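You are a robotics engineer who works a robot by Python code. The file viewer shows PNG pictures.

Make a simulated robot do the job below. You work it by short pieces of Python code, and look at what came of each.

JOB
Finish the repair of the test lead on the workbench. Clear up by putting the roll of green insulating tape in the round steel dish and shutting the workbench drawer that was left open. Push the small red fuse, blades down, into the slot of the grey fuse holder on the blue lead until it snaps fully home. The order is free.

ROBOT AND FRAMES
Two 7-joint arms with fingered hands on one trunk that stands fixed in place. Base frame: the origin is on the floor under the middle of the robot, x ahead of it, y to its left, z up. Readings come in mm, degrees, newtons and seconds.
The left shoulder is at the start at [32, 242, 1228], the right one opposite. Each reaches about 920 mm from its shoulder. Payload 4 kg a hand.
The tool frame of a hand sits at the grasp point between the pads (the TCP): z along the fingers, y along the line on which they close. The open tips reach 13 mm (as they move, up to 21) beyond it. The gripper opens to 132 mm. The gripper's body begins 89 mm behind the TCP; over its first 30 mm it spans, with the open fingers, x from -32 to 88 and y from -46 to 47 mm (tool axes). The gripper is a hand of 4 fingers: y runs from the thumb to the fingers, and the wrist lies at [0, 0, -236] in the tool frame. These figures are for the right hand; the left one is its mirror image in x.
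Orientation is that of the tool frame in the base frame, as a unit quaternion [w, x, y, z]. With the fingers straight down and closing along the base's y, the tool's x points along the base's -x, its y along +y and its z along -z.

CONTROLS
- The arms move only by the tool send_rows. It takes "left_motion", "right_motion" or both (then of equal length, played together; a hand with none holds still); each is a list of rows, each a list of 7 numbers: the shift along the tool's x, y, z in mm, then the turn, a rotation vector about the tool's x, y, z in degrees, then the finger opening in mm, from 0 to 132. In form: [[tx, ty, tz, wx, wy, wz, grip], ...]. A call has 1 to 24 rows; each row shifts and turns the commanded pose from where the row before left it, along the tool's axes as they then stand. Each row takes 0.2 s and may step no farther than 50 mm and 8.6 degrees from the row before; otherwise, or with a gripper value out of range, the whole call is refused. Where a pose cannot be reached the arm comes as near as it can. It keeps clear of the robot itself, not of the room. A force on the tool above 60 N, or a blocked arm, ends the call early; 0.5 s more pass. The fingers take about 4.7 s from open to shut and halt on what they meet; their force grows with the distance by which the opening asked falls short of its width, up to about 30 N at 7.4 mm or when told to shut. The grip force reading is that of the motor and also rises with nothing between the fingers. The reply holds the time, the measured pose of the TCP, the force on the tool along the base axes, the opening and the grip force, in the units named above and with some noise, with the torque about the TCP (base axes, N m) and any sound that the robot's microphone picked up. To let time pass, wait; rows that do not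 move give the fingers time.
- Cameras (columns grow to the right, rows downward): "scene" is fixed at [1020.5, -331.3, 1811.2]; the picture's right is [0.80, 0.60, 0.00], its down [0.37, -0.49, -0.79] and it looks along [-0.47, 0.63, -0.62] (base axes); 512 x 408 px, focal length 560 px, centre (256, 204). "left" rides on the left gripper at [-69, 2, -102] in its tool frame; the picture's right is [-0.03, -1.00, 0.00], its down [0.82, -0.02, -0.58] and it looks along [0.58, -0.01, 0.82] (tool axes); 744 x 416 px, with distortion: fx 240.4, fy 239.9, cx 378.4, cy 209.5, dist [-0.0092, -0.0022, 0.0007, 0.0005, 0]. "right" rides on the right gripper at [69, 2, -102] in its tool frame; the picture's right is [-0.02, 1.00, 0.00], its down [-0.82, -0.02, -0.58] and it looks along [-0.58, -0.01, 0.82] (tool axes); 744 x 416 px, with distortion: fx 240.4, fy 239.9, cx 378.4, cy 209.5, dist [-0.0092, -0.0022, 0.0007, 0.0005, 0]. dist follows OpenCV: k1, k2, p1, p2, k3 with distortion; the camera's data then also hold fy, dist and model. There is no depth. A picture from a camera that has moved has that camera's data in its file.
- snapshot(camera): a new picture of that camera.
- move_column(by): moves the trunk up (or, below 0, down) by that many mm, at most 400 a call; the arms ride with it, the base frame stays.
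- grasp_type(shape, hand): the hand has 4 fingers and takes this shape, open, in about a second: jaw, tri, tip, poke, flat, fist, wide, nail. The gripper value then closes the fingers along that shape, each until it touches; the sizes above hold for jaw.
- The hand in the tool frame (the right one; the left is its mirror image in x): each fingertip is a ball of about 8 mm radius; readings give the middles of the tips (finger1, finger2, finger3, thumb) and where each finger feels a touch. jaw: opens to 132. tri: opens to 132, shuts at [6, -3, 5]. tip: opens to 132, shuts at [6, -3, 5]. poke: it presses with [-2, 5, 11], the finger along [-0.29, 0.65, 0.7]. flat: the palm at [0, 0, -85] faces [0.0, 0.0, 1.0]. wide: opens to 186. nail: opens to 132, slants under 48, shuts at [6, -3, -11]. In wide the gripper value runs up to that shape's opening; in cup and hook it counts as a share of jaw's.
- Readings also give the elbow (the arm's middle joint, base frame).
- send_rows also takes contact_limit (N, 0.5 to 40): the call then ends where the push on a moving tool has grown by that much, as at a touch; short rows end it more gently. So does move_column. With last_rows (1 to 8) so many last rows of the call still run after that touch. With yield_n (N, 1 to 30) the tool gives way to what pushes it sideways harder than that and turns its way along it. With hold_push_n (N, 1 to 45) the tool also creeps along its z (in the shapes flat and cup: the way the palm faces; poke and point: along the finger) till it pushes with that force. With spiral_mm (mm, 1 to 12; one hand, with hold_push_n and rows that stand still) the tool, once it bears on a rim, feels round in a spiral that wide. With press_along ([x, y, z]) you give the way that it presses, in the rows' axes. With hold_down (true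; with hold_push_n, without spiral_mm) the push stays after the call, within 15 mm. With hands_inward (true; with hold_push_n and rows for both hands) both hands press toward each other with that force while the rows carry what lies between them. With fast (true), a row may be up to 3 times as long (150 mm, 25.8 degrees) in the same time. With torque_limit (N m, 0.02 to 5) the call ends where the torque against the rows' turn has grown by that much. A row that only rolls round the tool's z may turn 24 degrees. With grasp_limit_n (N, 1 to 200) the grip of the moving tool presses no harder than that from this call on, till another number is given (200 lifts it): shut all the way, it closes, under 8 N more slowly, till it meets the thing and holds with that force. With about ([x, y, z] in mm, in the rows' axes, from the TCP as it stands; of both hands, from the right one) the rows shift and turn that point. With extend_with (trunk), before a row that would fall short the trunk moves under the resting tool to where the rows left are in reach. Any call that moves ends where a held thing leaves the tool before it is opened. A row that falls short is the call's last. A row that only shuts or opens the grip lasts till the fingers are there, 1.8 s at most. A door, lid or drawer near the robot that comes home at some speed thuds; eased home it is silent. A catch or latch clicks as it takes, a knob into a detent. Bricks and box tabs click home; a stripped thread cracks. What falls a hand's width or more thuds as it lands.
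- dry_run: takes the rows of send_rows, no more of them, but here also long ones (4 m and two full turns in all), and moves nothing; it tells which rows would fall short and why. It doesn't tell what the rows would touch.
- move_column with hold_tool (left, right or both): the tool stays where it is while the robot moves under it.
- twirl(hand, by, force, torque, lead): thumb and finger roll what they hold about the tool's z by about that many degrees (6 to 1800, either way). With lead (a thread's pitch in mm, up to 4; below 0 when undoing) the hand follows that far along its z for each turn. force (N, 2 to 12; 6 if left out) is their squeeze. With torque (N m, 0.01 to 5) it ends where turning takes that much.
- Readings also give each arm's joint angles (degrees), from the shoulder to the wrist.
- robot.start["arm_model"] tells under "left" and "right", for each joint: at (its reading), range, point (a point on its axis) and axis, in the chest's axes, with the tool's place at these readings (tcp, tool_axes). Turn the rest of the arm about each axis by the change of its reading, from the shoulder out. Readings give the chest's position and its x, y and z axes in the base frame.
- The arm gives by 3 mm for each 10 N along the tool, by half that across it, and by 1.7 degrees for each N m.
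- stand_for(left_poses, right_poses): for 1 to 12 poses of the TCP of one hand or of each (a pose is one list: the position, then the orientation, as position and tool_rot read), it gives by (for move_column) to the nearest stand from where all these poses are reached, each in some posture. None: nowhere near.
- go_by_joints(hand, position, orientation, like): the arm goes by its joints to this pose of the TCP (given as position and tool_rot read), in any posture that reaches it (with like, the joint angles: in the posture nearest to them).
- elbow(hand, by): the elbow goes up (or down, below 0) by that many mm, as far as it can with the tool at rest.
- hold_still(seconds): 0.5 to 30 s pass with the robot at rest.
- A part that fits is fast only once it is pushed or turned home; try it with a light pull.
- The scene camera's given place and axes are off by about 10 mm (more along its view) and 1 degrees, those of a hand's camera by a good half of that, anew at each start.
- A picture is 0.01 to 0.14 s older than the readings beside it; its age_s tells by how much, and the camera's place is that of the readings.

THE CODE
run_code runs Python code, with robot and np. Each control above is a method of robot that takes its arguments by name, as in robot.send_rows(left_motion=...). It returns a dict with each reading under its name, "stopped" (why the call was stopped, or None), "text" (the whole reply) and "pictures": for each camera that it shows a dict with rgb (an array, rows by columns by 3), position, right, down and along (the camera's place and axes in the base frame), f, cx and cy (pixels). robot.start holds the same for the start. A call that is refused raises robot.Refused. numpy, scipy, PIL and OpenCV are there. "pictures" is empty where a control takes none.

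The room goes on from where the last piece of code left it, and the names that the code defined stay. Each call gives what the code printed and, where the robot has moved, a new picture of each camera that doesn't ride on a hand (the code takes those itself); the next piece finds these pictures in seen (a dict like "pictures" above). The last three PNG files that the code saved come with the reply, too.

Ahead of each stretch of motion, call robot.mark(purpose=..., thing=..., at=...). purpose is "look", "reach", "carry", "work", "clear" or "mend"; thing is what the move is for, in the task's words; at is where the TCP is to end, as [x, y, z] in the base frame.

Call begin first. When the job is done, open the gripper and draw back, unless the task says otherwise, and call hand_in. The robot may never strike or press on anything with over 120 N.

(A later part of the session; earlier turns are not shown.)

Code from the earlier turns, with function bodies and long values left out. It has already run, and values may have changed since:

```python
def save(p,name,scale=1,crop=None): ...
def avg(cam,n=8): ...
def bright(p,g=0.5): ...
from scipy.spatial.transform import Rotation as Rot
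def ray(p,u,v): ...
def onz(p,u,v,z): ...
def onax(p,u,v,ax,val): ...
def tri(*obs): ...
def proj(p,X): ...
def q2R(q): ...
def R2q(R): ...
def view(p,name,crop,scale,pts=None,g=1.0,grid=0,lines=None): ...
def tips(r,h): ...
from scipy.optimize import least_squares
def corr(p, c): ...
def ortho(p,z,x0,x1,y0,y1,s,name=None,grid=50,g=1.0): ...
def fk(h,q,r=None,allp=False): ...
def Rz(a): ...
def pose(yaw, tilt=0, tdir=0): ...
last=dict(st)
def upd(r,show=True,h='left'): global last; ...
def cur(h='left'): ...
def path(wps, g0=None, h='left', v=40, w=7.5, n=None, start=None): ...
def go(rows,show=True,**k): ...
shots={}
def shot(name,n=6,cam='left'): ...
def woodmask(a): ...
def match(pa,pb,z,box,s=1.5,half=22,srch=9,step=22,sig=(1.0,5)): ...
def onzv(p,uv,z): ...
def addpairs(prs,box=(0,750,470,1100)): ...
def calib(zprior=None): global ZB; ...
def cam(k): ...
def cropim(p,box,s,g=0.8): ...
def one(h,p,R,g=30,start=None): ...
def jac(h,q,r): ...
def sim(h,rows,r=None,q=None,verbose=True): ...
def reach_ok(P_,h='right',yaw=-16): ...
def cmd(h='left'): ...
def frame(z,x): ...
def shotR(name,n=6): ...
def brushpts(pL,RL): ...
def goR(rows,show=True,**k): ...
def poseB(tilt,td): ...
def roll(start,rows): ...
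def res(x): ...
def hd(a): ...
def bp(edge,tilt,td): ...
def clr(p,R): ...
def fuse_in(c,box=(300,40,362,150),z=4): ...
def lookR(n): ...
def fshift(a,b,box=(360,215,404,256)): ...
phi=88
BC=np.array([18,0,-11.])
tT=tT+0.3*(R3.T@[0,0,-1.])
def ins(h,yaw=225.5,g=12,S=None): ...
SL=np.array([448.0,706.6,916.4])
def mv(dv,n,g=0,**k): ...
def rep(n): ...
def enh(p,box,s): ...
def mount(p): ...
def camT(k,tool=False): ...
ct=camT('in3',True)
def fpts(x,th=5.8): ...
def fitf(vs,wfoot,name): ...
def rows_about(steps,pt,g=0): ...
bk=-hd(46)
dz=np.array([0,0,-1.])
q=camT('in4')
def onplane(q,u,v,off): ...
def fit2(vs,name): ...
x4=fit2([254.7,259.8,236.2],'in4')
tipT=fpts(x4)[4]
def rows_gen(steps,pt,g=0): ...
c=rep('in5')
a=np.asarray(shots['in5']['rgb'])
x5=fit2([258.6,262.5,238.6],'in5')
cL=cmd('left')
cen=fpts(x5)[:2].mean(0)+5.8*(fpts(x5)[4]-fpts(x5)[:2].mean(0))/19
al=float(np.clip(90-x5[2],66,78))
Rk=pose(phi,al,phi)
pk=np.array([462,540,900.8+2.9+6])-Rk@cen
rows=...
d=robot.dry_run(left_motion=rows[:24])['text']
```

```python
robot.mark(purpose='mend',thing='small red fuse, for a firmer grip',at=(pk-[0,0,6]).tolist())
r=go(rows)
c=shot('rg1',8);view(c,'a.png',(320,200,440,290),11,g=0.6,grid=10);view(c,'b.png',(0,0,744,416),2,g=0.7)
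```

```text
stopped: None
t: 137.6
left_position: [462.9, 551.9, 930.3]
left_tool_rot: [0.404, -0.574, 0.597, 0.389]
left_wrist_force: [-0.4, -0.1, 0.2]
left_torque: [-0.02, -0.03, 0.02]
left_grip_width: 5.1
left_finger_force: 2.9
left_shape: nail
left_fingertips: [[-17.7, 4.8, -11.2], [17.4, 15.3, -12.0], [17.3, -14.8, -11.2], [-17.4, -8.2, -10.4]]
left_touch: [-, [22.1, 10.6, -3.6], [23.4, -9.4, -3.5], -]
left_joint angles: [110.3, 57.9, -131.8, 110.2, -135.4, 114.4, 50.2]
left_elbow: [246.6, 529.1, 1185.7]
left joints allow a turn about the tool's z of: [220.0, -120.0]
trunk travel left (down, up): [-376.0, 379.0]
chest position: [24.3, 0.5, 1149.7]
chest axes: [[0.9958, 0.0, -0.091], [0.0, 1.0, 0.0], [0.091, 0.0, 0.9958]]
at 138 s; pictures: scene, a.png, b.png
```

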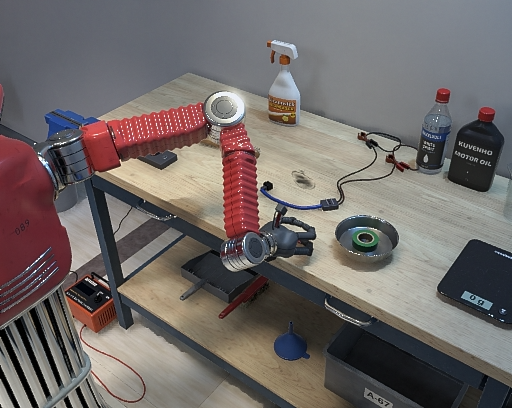

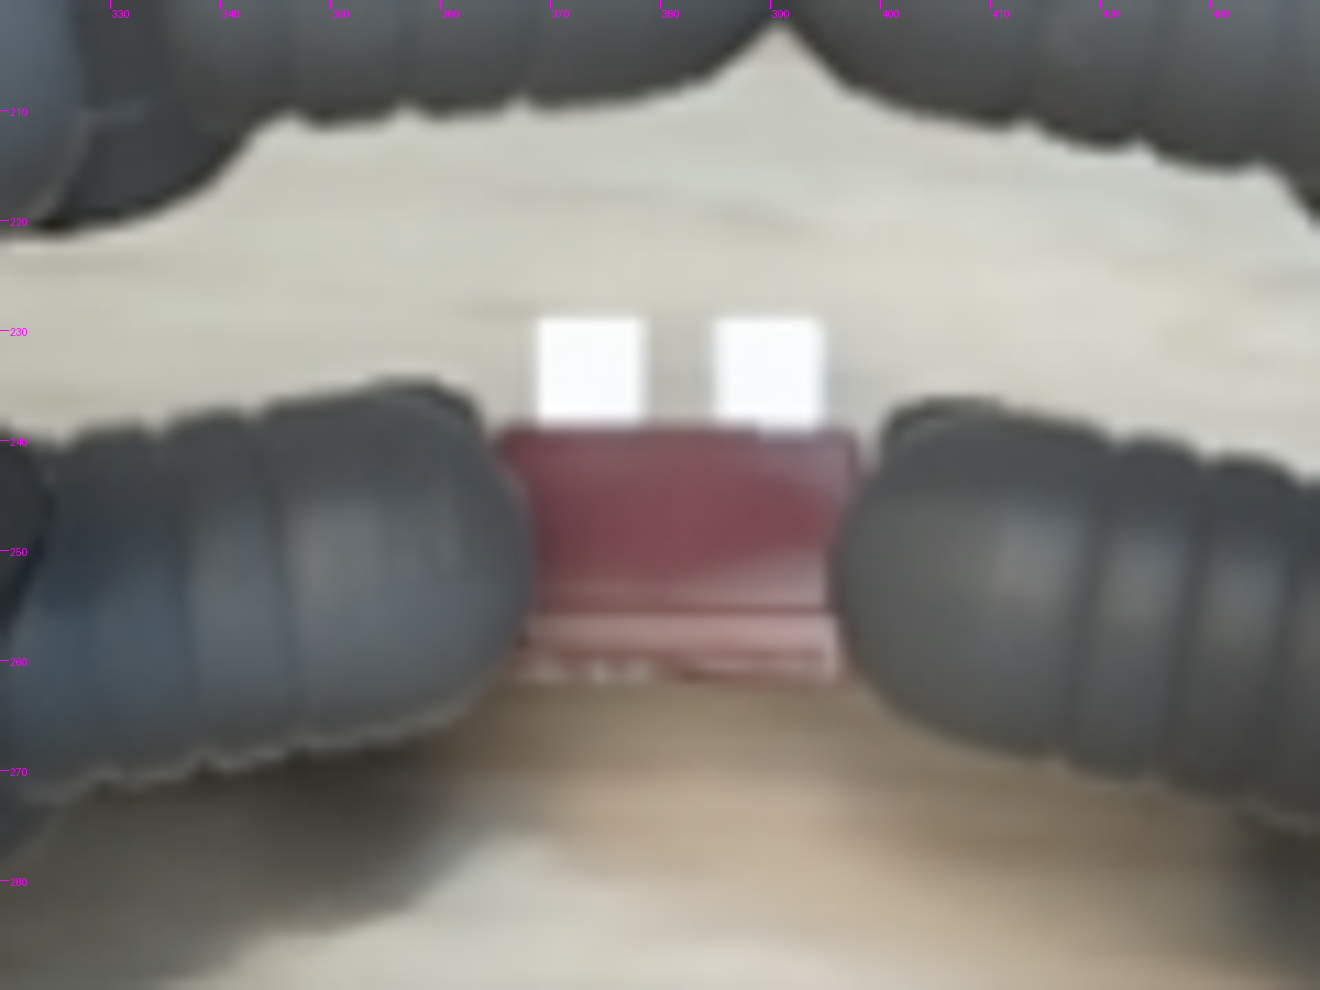

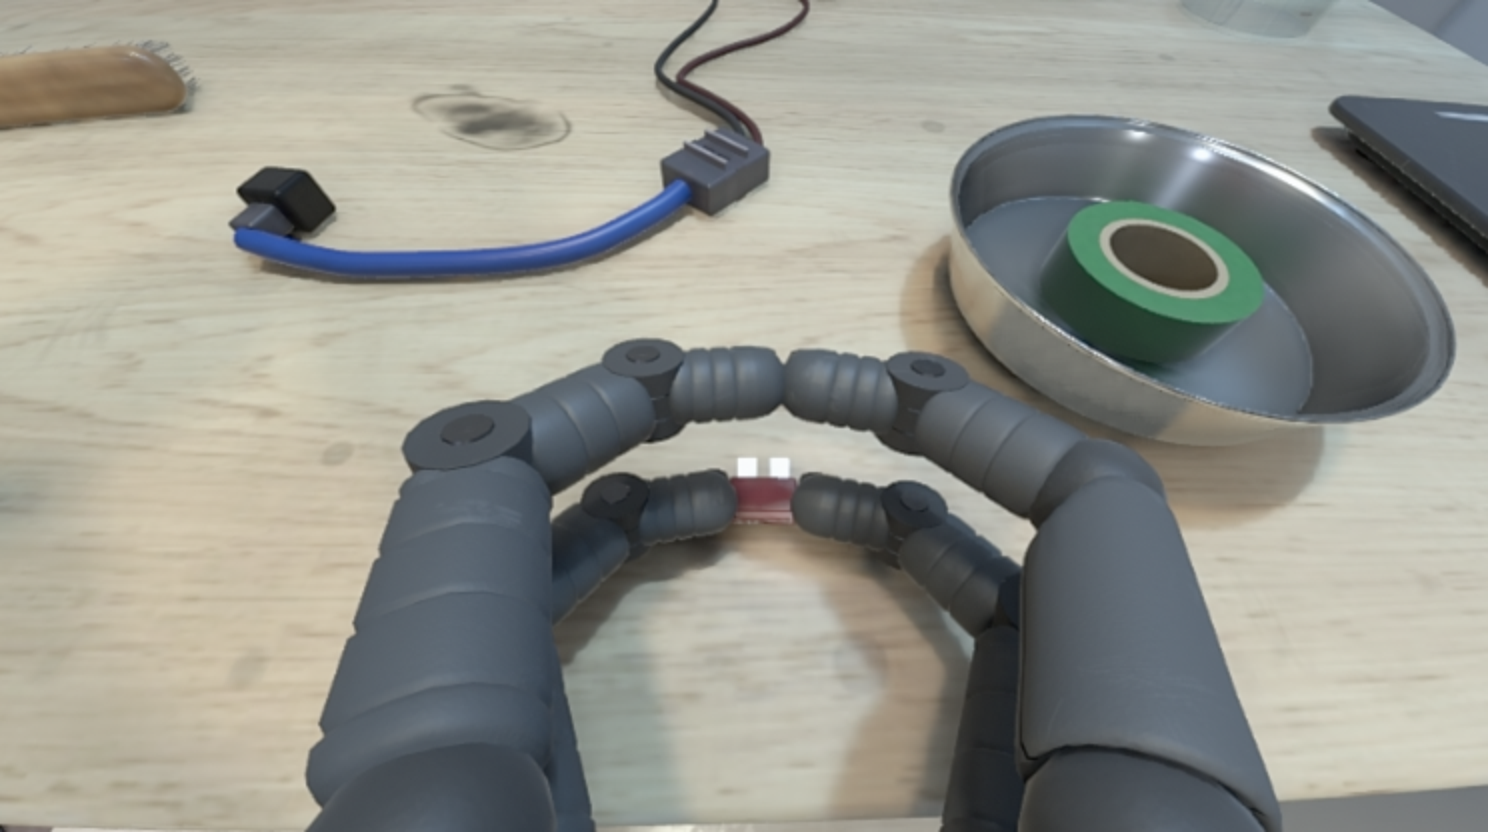

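```python
xg=fitf([259.4,261.8,238.9,228.8],33.2,'rg1')
mv([0,0,-5.5],3,show=False)
r=go([[0,0,0,0,0,0,25]],False);print(r.get('left_touch'))
c=shot('rg2',8);view(c,'a.png',(320,200,440,290),11,g=0.6,grid=10);p,R=cur();print(p+R@BC)
a=np.asarray(c['rgb']);print([(v,a[v,379:383].mean(0).round().astype(int).tolist()) for v in range(232,268)])
```

```text
rg1 [29.4 -7.3 27.8] [-0.3  0.7  0.2 -0.6 -0.5] [0.9 0.8 1.7] tip [462.9 553.1 907.7] head [462.2 534.2 905.7]
None
[462.  535.3 914.9]
[(232, [167, 166, 154]), (233, [164, 163, 152]), (234, [163, 162, 151]), (235, [159, 158, 147]), (236, [155, 154, 143]), (237, [152, 148, 139]), (238, [153, 141, 135]), (239, [147, 120, 122]), (240, [143, 99, 113]), (241, [156, 103, 126]), (242, [161, 106, 132]), (243, [161, 106, 133]), (244, [160, 106, 134]), (245, [160, 107, 135]), (246, [160, 108, 136]), (247, [162, 110, 138]), (248, [164, 112, 139]), (249, [164, 112, 140]), (250, [165, 113, 141]), (251, [165, 114, 142]), (252, [166, 115, 142]), (253, [166, 116, 142]), (254, [168, 117, 141]), (255, [163, 110, 132]), (256, [157, 106, 129]), (257, [166, 118, 141]), (258, [160, 117, 137]), (259, [128, 93, 106]), (260, [100, 74, 80]), (261, [83, 61, 60]), (262, [66, 44, 39]), (263, [77, 58, 50]), (264, [123, 108, 97]), (265, [125, 113, 101]), (266, [134, 123, 108]), (267, [152, 141, 125])]
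at 140 s; pictures: scene, a.png
```

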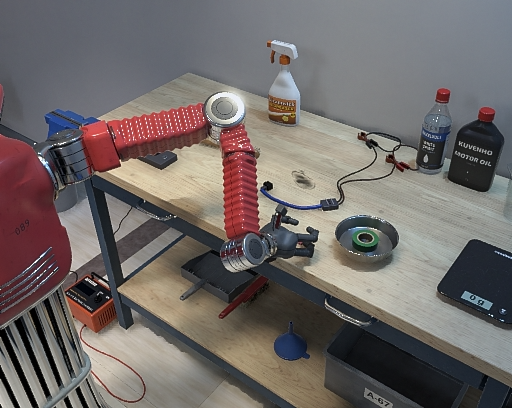

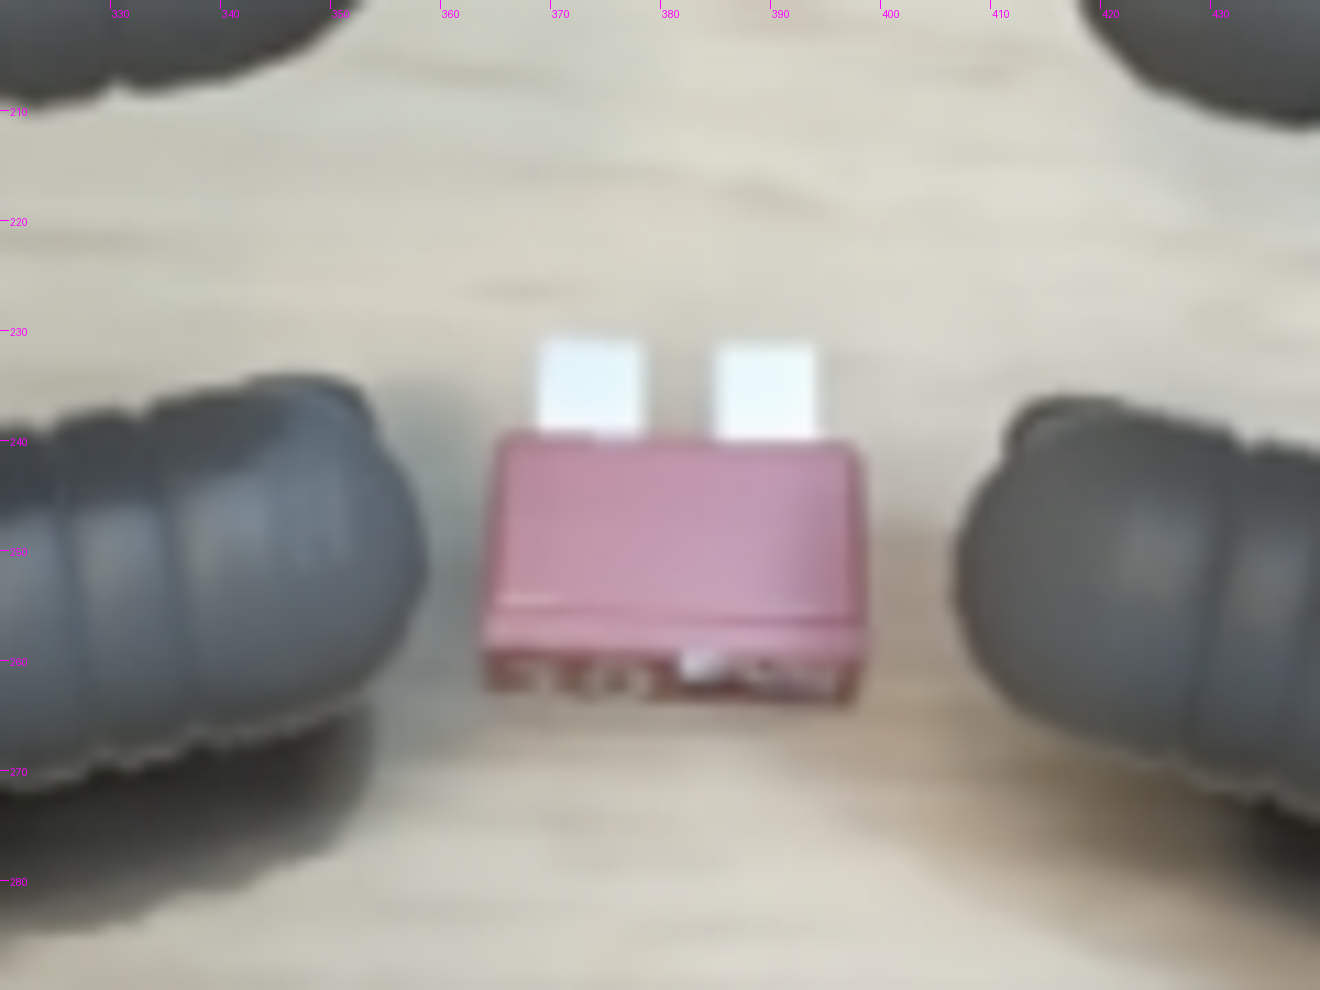

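```python
H2=onz(camT('rg2'),381.2,259.4,906.6);print(H2)
cL=cmd('left');p,R=cur();print(cL[0]-p)
Rk=pose(phi,79,phi);b=H2+3.3*hd(phi);b[2]=909.6
rows=path([(b-Rk@BC,Rk,22)],g0=25,start=cL,w=3)+[[0,0,0,0,0,0,22]]
d=robot.dry_run(left_motion=rows+[[4,0,0,0,0,0,22]])['text'];print(d)
if 'every row is in reach' in d:
    go(rows);c=shot('rg3',8);view(c,'a.png',(320,200,440,290),11,g=0.6,grid=10);p,R=cur();print(p+R@BC)
    a=np.asarray(c['rgb']);print([(v,a[v,379:383].mean(0).round().astype(int).tolist()) for v in range(236,272)])
```

```text
[461.5 533.8 906.6]
[ 0.3  0.9 -2.5]
every row is in reach
left fingertips at the last pose, as now bent (base frame): [[441.0, 544.0, 941.0], [442.0, 537.0, 906.0], [482.0, 535.0, 906.0], [483.0, 542.0, 941.0]]
stopped: None
t: 141.5
left_position: [461.7, 550.8, 926.4]
left_tool_rot: [0.457, -0.536, 0.554, 0.443]
left_wrist_force: [0.0, 0.1, -0.5]
left_torque: [0.01, 0.0, 0.0]
left_grip_width: 23.3
left_finger_force: 0.1
left_shape: nail
left_fingertips: [[-17.7, 19.7, -10.8], [17.5, 18.8, -11.7], [18.5, -19.9, -11.0], [-17.8, -18.2, -10.6]]
left_joint angles: [112.3, 47.7, -145.2, 107.3, -132.4, 115.6, 60.6]
left_elbow: [289.6, 492.7, 1200.3]
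left joints allow a turn about the tool's z of: [230.0, -110.0]
trunk travel left (down, up): [-376.0, 379.0]
chest position: [24.3, 0.5, 1149.7]
chest axes: [[0.9958, 0.0, -0.091], [0.0, 1.0, 0.0], [0.091, 0.0, 0.9958]]
[461.2 536.6 910.8]
[(236, [172, 169, 153]), (237, [167, 164, 149]), (238, [164, 161, 146]), (239, [163, 160, 146]), (240, [166, 158, 146]), (241, [171, 149, 144]), (242, [142, 98, 103]), (243, [146, 83, 97]), (244, [154, 83, 101]), (245, [156, 83, 102]), (246, [155, 82, 101]), (247, [154, 82, 101]), (248, [154, 82, 101]), (249, [154, 83, 102]), (250, [154, 83, 103]), (251, [154, 83, 103]), (252, [154, 83, 103]), (253, [154, 84, 104]), (254, [153, 84, 103]), (255, [157, 91, 108]), (256, [178, 113, 130]), (257, [155, 89, 107]), (258, [154, 89, 106]), (259, [145, 87, 100]), (260, [101, 56, 63]), (261, [79, 47, 47]), (262, [78, 54, 50]), (263, [77, 55, 49]), (264, [63, 41, 34]), (265, [57, 36, 28]), (266, [85, 66, 56]), (267, [116, 100, 87]), (268, [124, 111, 95]), (269, [141, 129, 112]), (270, [146, 135, 117]), (271, [148, 138, 120])]
at 142 s; pictures: scene, a.png
```

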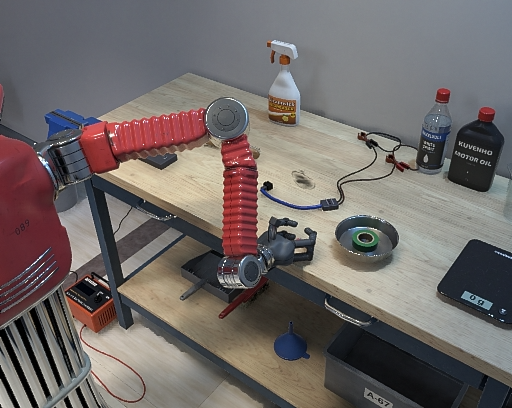

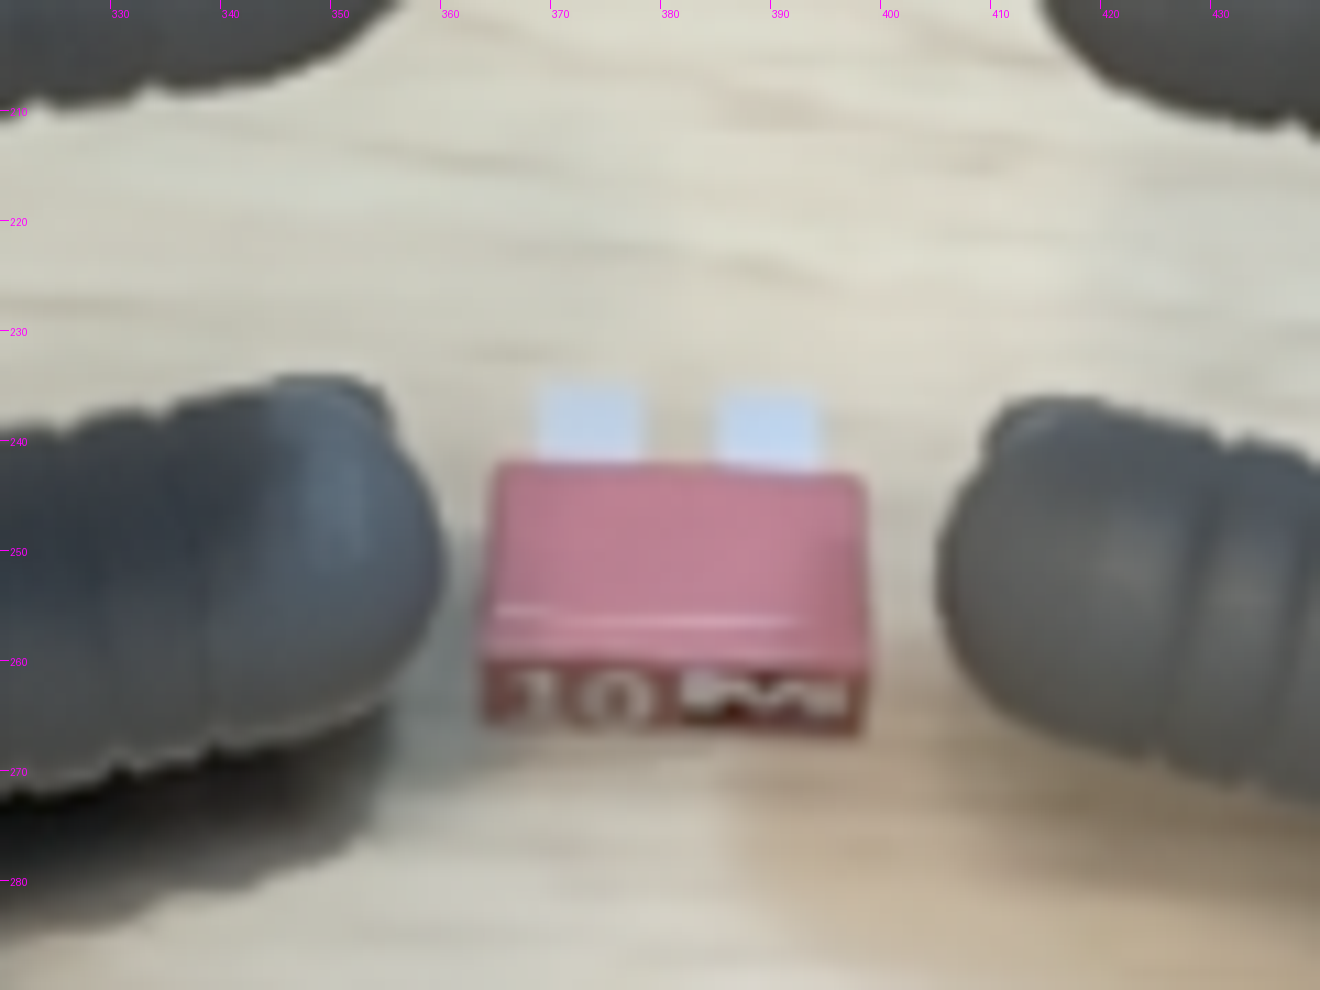

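```python
p,R=cur();print(onz(camT('rg3'),381.2,260.1,906.6))
rows=[[*(R.T@(np.array([0,0,-1.])+.6*hd(phi))),0,0,0,22]]*2+[[*(R.T@np.array([0,0,-1.])),0,0,0,22]]*6
go(rows,contact_limit=12);c=shot('rg4',8);view(c,'a.png',(320,200,440,290),11,g=0.6,grid=10);p,R=cur();print(p+R@BC)
```

```text
[460.6 533.7 906.6]
stopped: stopped in row 8 (left hand): the force on the tool changed by as much as was asked; the commanded pose now lies on the row's line, as far along as the tool got
t: 143.9
left_position: [462.8, 552.1, 923.4]
left_tool_rot: [0.457, -0.537, 0.554, 0.442]
left_wrist_force: [-0.9, 0.8, 4.1]
left_torque: [-0.01, -0.02, 0.04]
left_grip_width: 22.4
left_finger_force: 0.0
left_shape: nail
left_fingertips: [[-17.7, 19.7, -10.8], [17.5, 18.8, -11.7], [17.4, -18.8, -10.2], [-17.8, -18.2, -10.6]]
left_touch: [-, [24.6, 19.5, -9.4], [25.1, -19.2, -9.1], -]
left_joint angles: [111.6, 47.6, -145.1, 106.7, -132.6, 115.2, 60.7]
left_elbow: [290.5, 493.2, 1194.5]
left joints allow a turn about the tool's z of: [230.0, -110.0]
trunk travel left (down, up): [-377.0, 379.0]
chest position: [24.0, 0.3, 1149.7]
chest axes: [[0.9959, 0.0, -0.0908], [0.0, 1.0, 0.0002], [0.0908, -0.0002, 0.9959]]
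stopped in row 8 (left hand): the force on the tool changed by as much as was asked; the commanded pose now lies on the row's line, as far along as the tool got
[462.4 537.9 907.8]
at 144 s; pictures: scene, a.png
```

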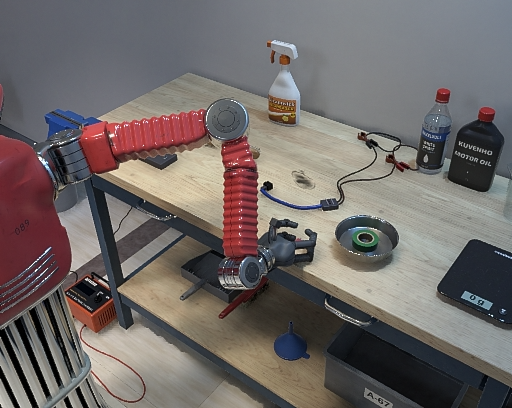

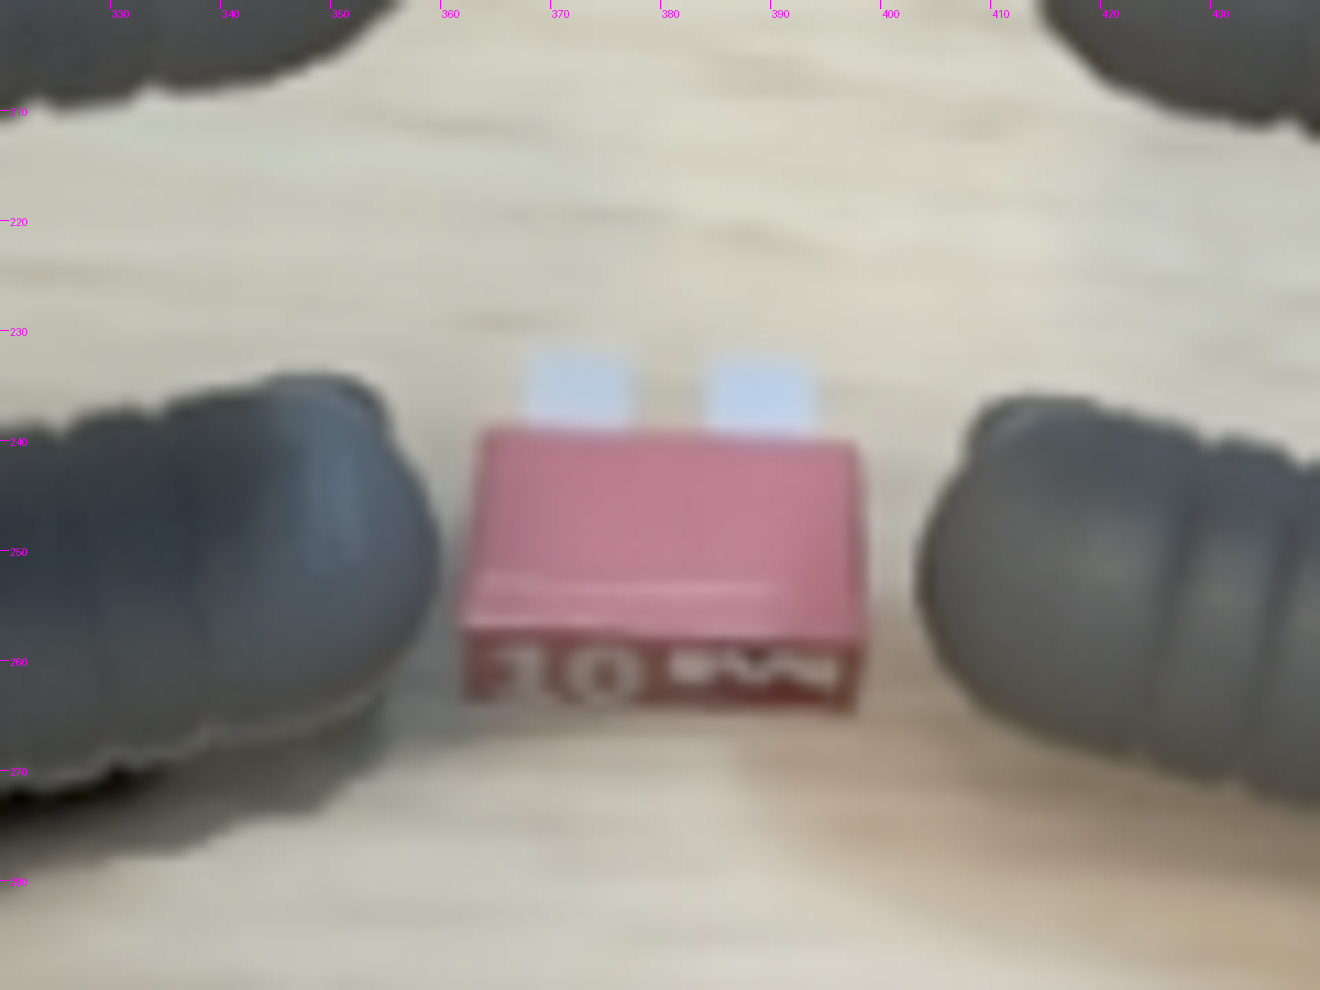

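```python
c=shot('rg0',10);view(c,'a.png',(320,200,440,290),11,g=0.7,grid=10);view(c,'b.png',(0,0,744,416),2)
p,R=cur();print(p,R,cmd('left'))
print([p+R@np.array(t) for t in last['left_fingertips']])
print(tT, SL)
```

```text
[462.8 552.1 923.4] [[-0.  -1.   0. ]
 [-0.2  0.   1. ]
 [-1.  -0.  -0.2]] (array([462.7, 552.3, 920.8]), array([[-0. , -1. ,  0. ],
       [-0.2,  0. ,  1. ],
       [-1. ,  0. , -0.2]]))
[array([442.9, 545.5, 942.8]), array([443.6, 537.9, 908.4]), array([481.2, 538.2, 908.3]), array([480.7, 544.5, 942.9])]
[20.3  0.2 11.7] [448.  706.6 916.4]
at 144 s; pictures: scene, a.png, b.png
```

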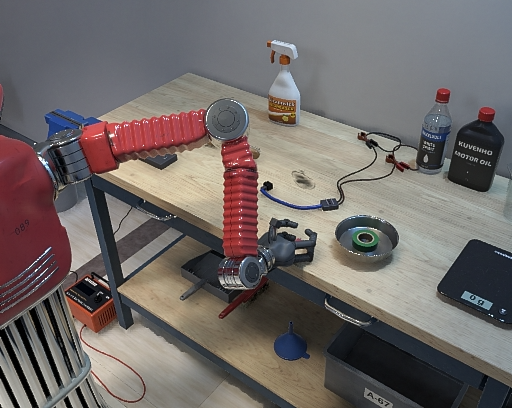

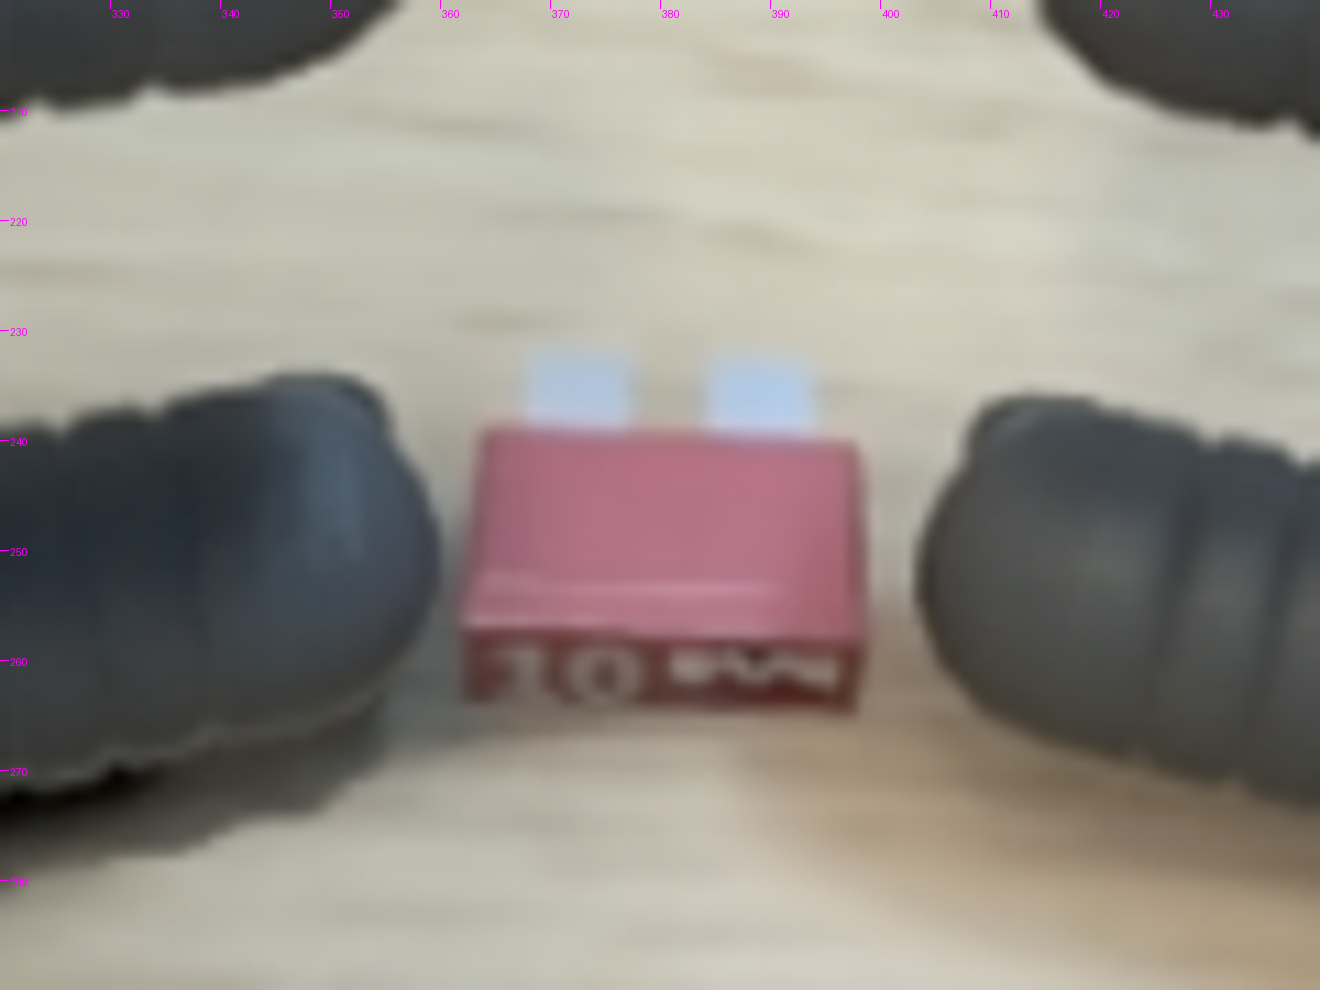

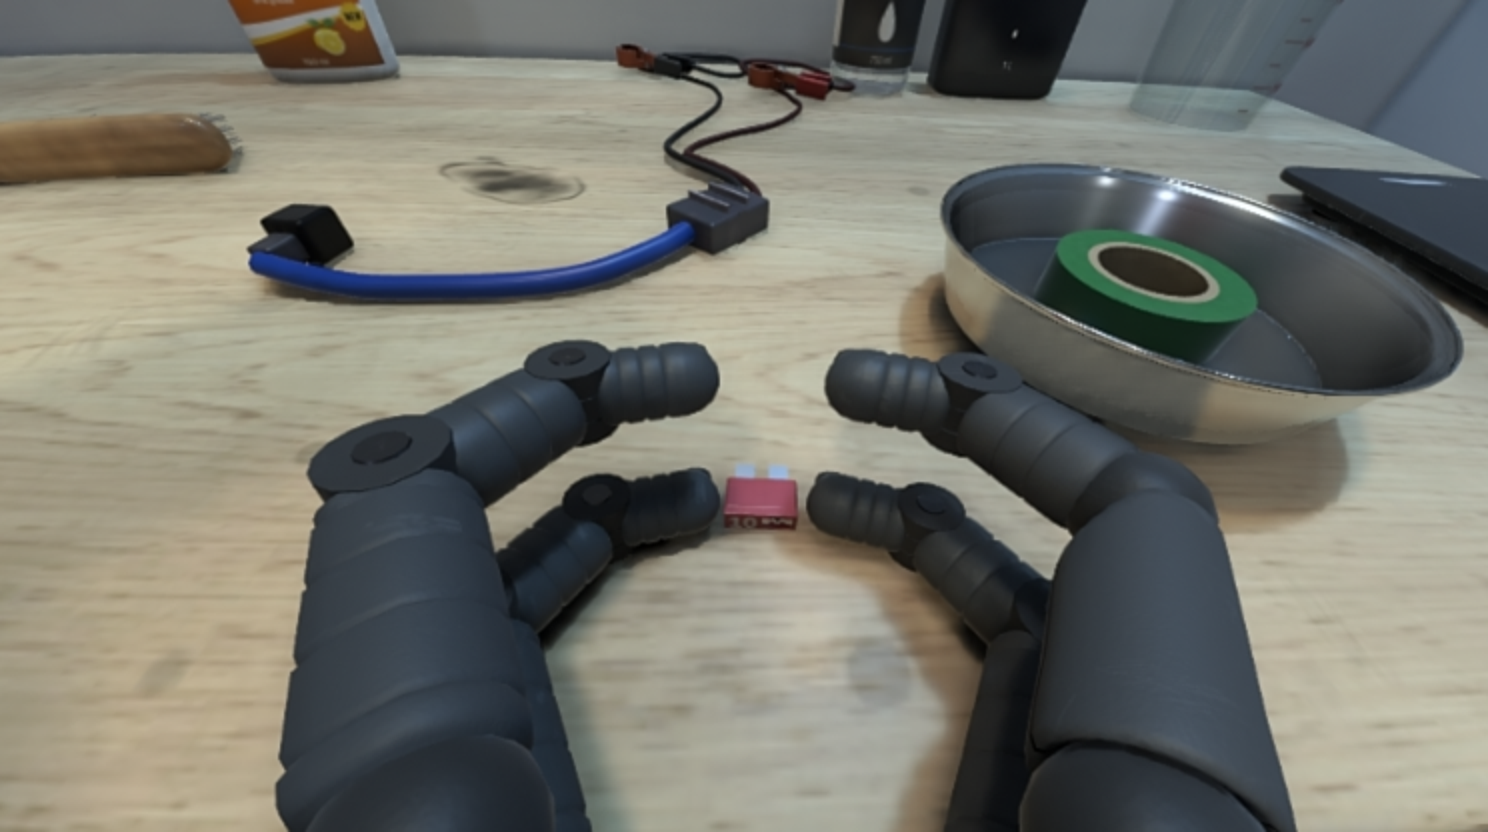

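```python
robot.mark(purpose='mend',thing='small red fuse',at=[462.8,552.1,922])
r=mv([0,0,-3],2,g=22,wait=2)
p,R=cur();print([p+R@np.array(t) for t in last['left_fingertips']])
c=shot('rg1',10);view(c,'a.png',(320,200,440,290),11,g=0.7,grid=10)
```

```text
stopped: None
t: 145.2
left_position: [461.2, 551.9, 922.1]
left_tool_rot: [0.458, -0.538, 0.552, 0.443]
left_wrist_force: [1.3, 1.0, 8.3]
left_mean force: [1.13, 0.89, 9.02]
left_torque: [-0.11, 0.03, 0.04]
left_grip_width: 22.5
left_finger_force: 0.1
left_shape: nail
left_fingertips: [[-17.7, 19.7, -10.8], [17.5, 18.8, -11.7], [17.4, -18.8, -10.2], [-17.8, -18.2, -10.6]]
left_touch: [-, [24.9, 19.2, -9.9], [24.5, -19.0, -9.8], -]
left_joint angles: [111.5, 47.7, -145.1, 106.7, -132.7, 115.2, 60.9]
left_elbow: [291.2, 493.9, 1192.3]
left joints allow a turn about the tool's z of: [230.0, -110.0]
trunk travel left (down, up): [-377.0, 379.0]
chest position: [23.8, 0.1, 1149.8]
chest axes: [[0.9959, 0.0, -0.0906], [0.0, 1.0, 0.0004], [0.0906, -0.0004, 0.9959]]
[array([441.2, 545.2, 941.4]), array([442. , 537.7, 907. ]), array([479.7, 538.1, 907. ]), array([479.1, 544.3, 941.6])]
at 145 s; pictures: scene, a.png
```

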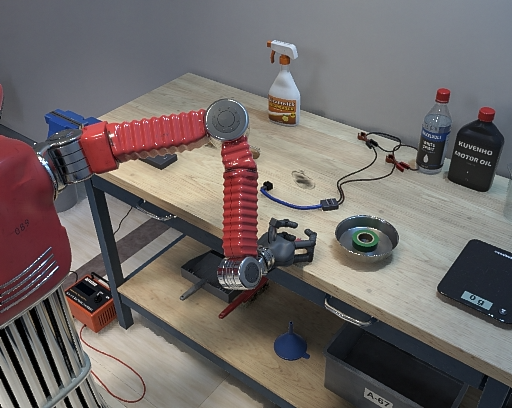

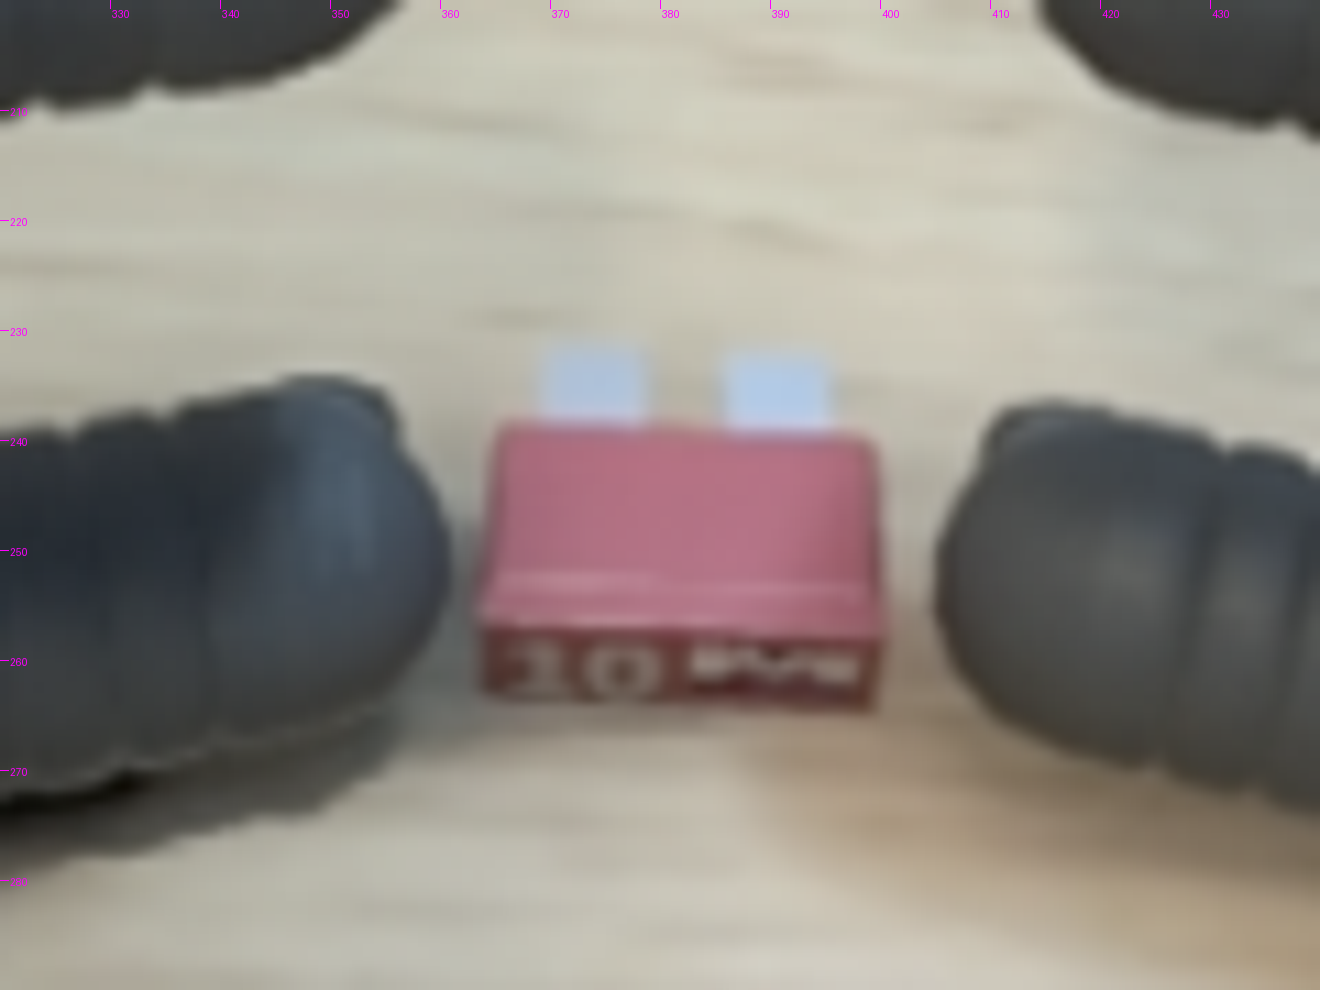

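```python
r=mv([0,0,-2],1,g=0,wait=6,grasp_limit_n=22)
p,R=cur();print([p+R@np.array(t) for t in last['left_fingertips']])
c=shot('rg2',10);view(c,'a.png',(320,190,440,290),11,g=0.7,grid=10)
```

```text
stopped: None
t: 147.1
left_position: [463.4, 551.7, 921.7]
left_tool_rot: [0.458, -0.537, 0.553, 0.442]
left_wrist_force: [-1.3, 1.1, 14.7]
left_mean force: [-1.19, 0.81, 15.51]
left_torque: [-0.17, 0.07, -0.05]
left_grip_width: 4.8
left_finger_force: 3.0
left_shape: nail
left_fingertips: [[-18.1, 5.9, -11.4], [18.2, 17.1, -9.9], [18.5, -15.8, -11.8], [-17.8, -7.9, -11.6]]
left_touch: [-, [22.9, 15.2, -9.0], [22.9, -13.8, -9.0], -]
left_joint angles: [111.3, 47.7, -145.0, 106.8, -132.7, 115.3, 60.9]
left_elbow: [292.2, 493.6, 1194.0]
left joints allow a turn about the tool's z of: [230.0, -110.0]
trunk travel left (down, up): [-377.0, 379.0]
chest position: [23.6, -1.9, 1150.0]
chest axes: [[0.9959, 0.0001, -0.09], [0.0, 1.0, 0.0008], [0.09, -0.0008, 0.9959]]
[array([457.2, 544.1, 941.6]), array([445.9, 539.1, 905.6]), array([478.8, 536.1, 905.8]), array([471. , 543.4, 941.4])]
at 147 s; pictures: scene, a.png
```

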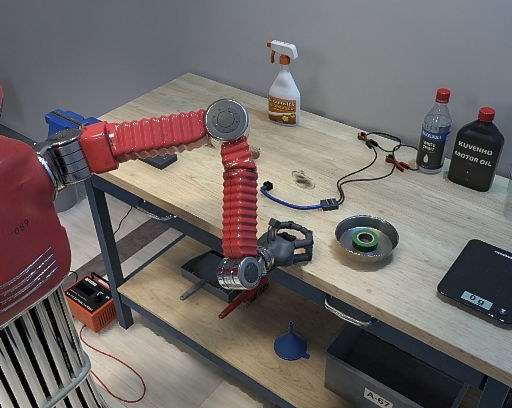

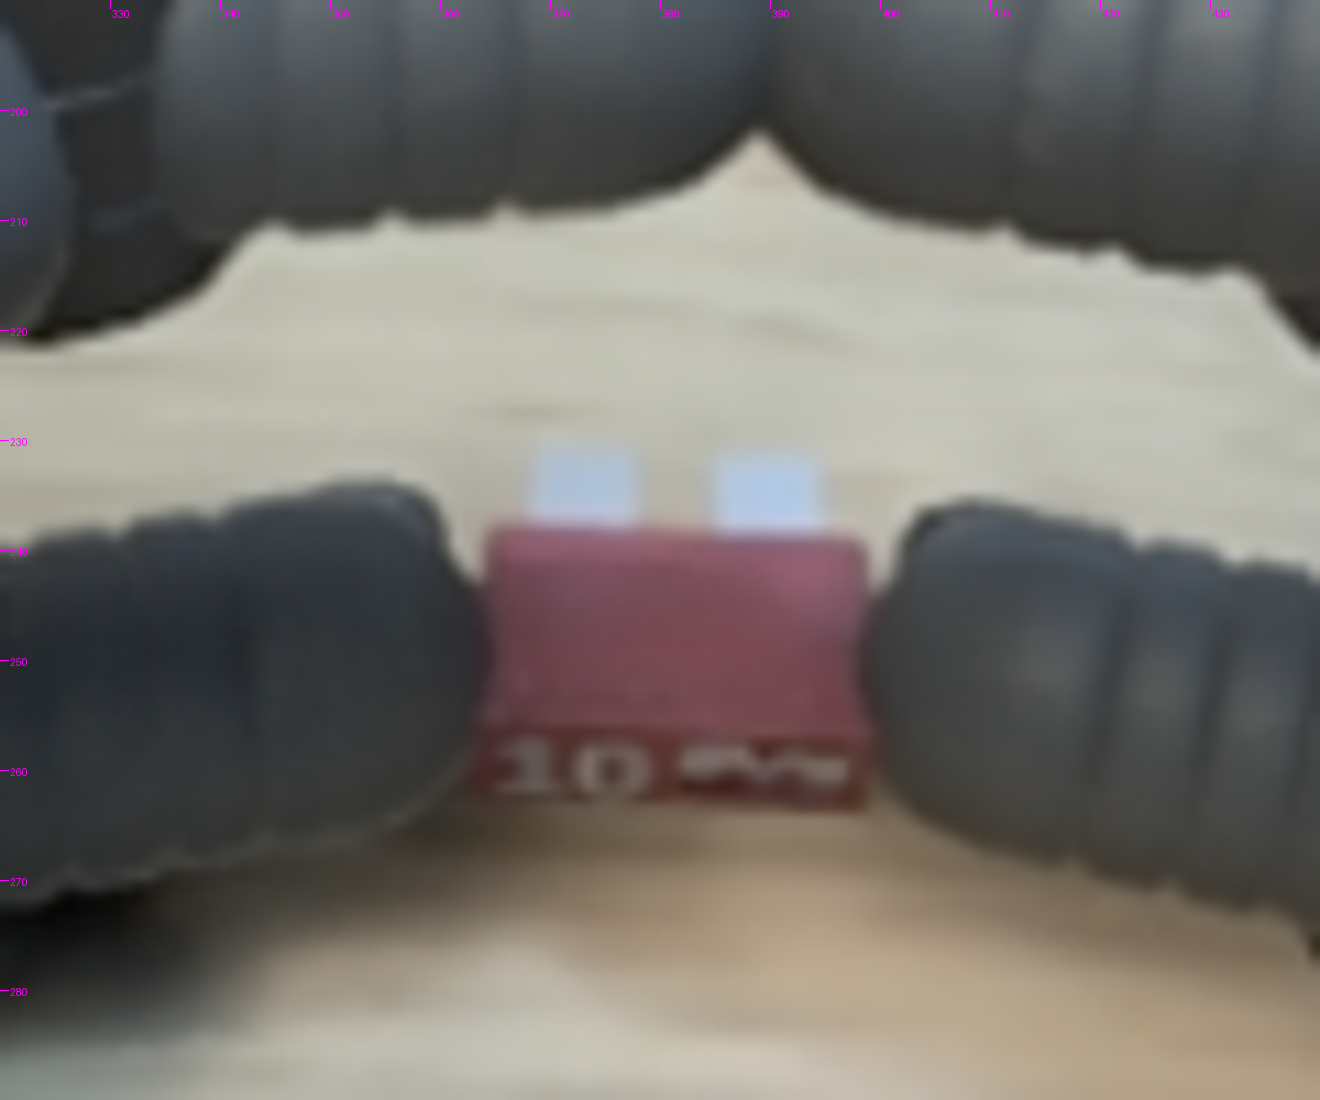

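```python
robot.mark(purpose='carry',thing='small red fuse',at=[462,558,938])
r=mv([0,6,22],4,g=0,wait=1)
p,R=cur();print([p+R@np.array(t) for t in last['left_fingertips']])
c=shot('rg3',10);view(c,'a.png',(320,190,440,290),11,g=0.7,grid=10)
```

```text
stopped: None
t: 148.6
left_position: [462.9, 559.0, 938.2]
left_tool_rot: [0.458, -0.536, 0.554, 0.443]
left_wrist_force: [0.7, -0.8, 0.4]
left_torque: [0.0, 0.0, 0.03]
left_grip_width: 4.8
left_finger_force: 2.9
left_shape: nail
left_fingertips: [[-17.9, 4.4, -10.4], [17.3, 16.5, -11.3], [18.0, -14.9, -10.9], [-17.8, -9.4, -10.9]]
left_touch: [-, [18.2, 10.1, -10.6], [18.0, -9.9, -10.7], -]
left_joint angles: [114.4, 49.3, -145.8, 108.2, -133.4, 115.6, 58.7]
left_elbow: [281.8, 501.9, 1206.1]
left joints allow a turn about the tool's z of: [230.0, -110.0]
trunk travel left (down, up): [-377.0, 379.0]
chest position: [23.3, 1.2, 1150.4]
chest axes: [[0.9958, 0.0, -0.091], [0.0, 1.0, 0.0], [0.091, 0.0, 0.9958]]
[array([458.3, 552.3, 957.7]), array([445.9, 545.2, 923.3]), array([477.3, 544.4, 922.6]), array([472. , 551.3, 957.7])]
at 149 s; pictures: scene, a.png
```

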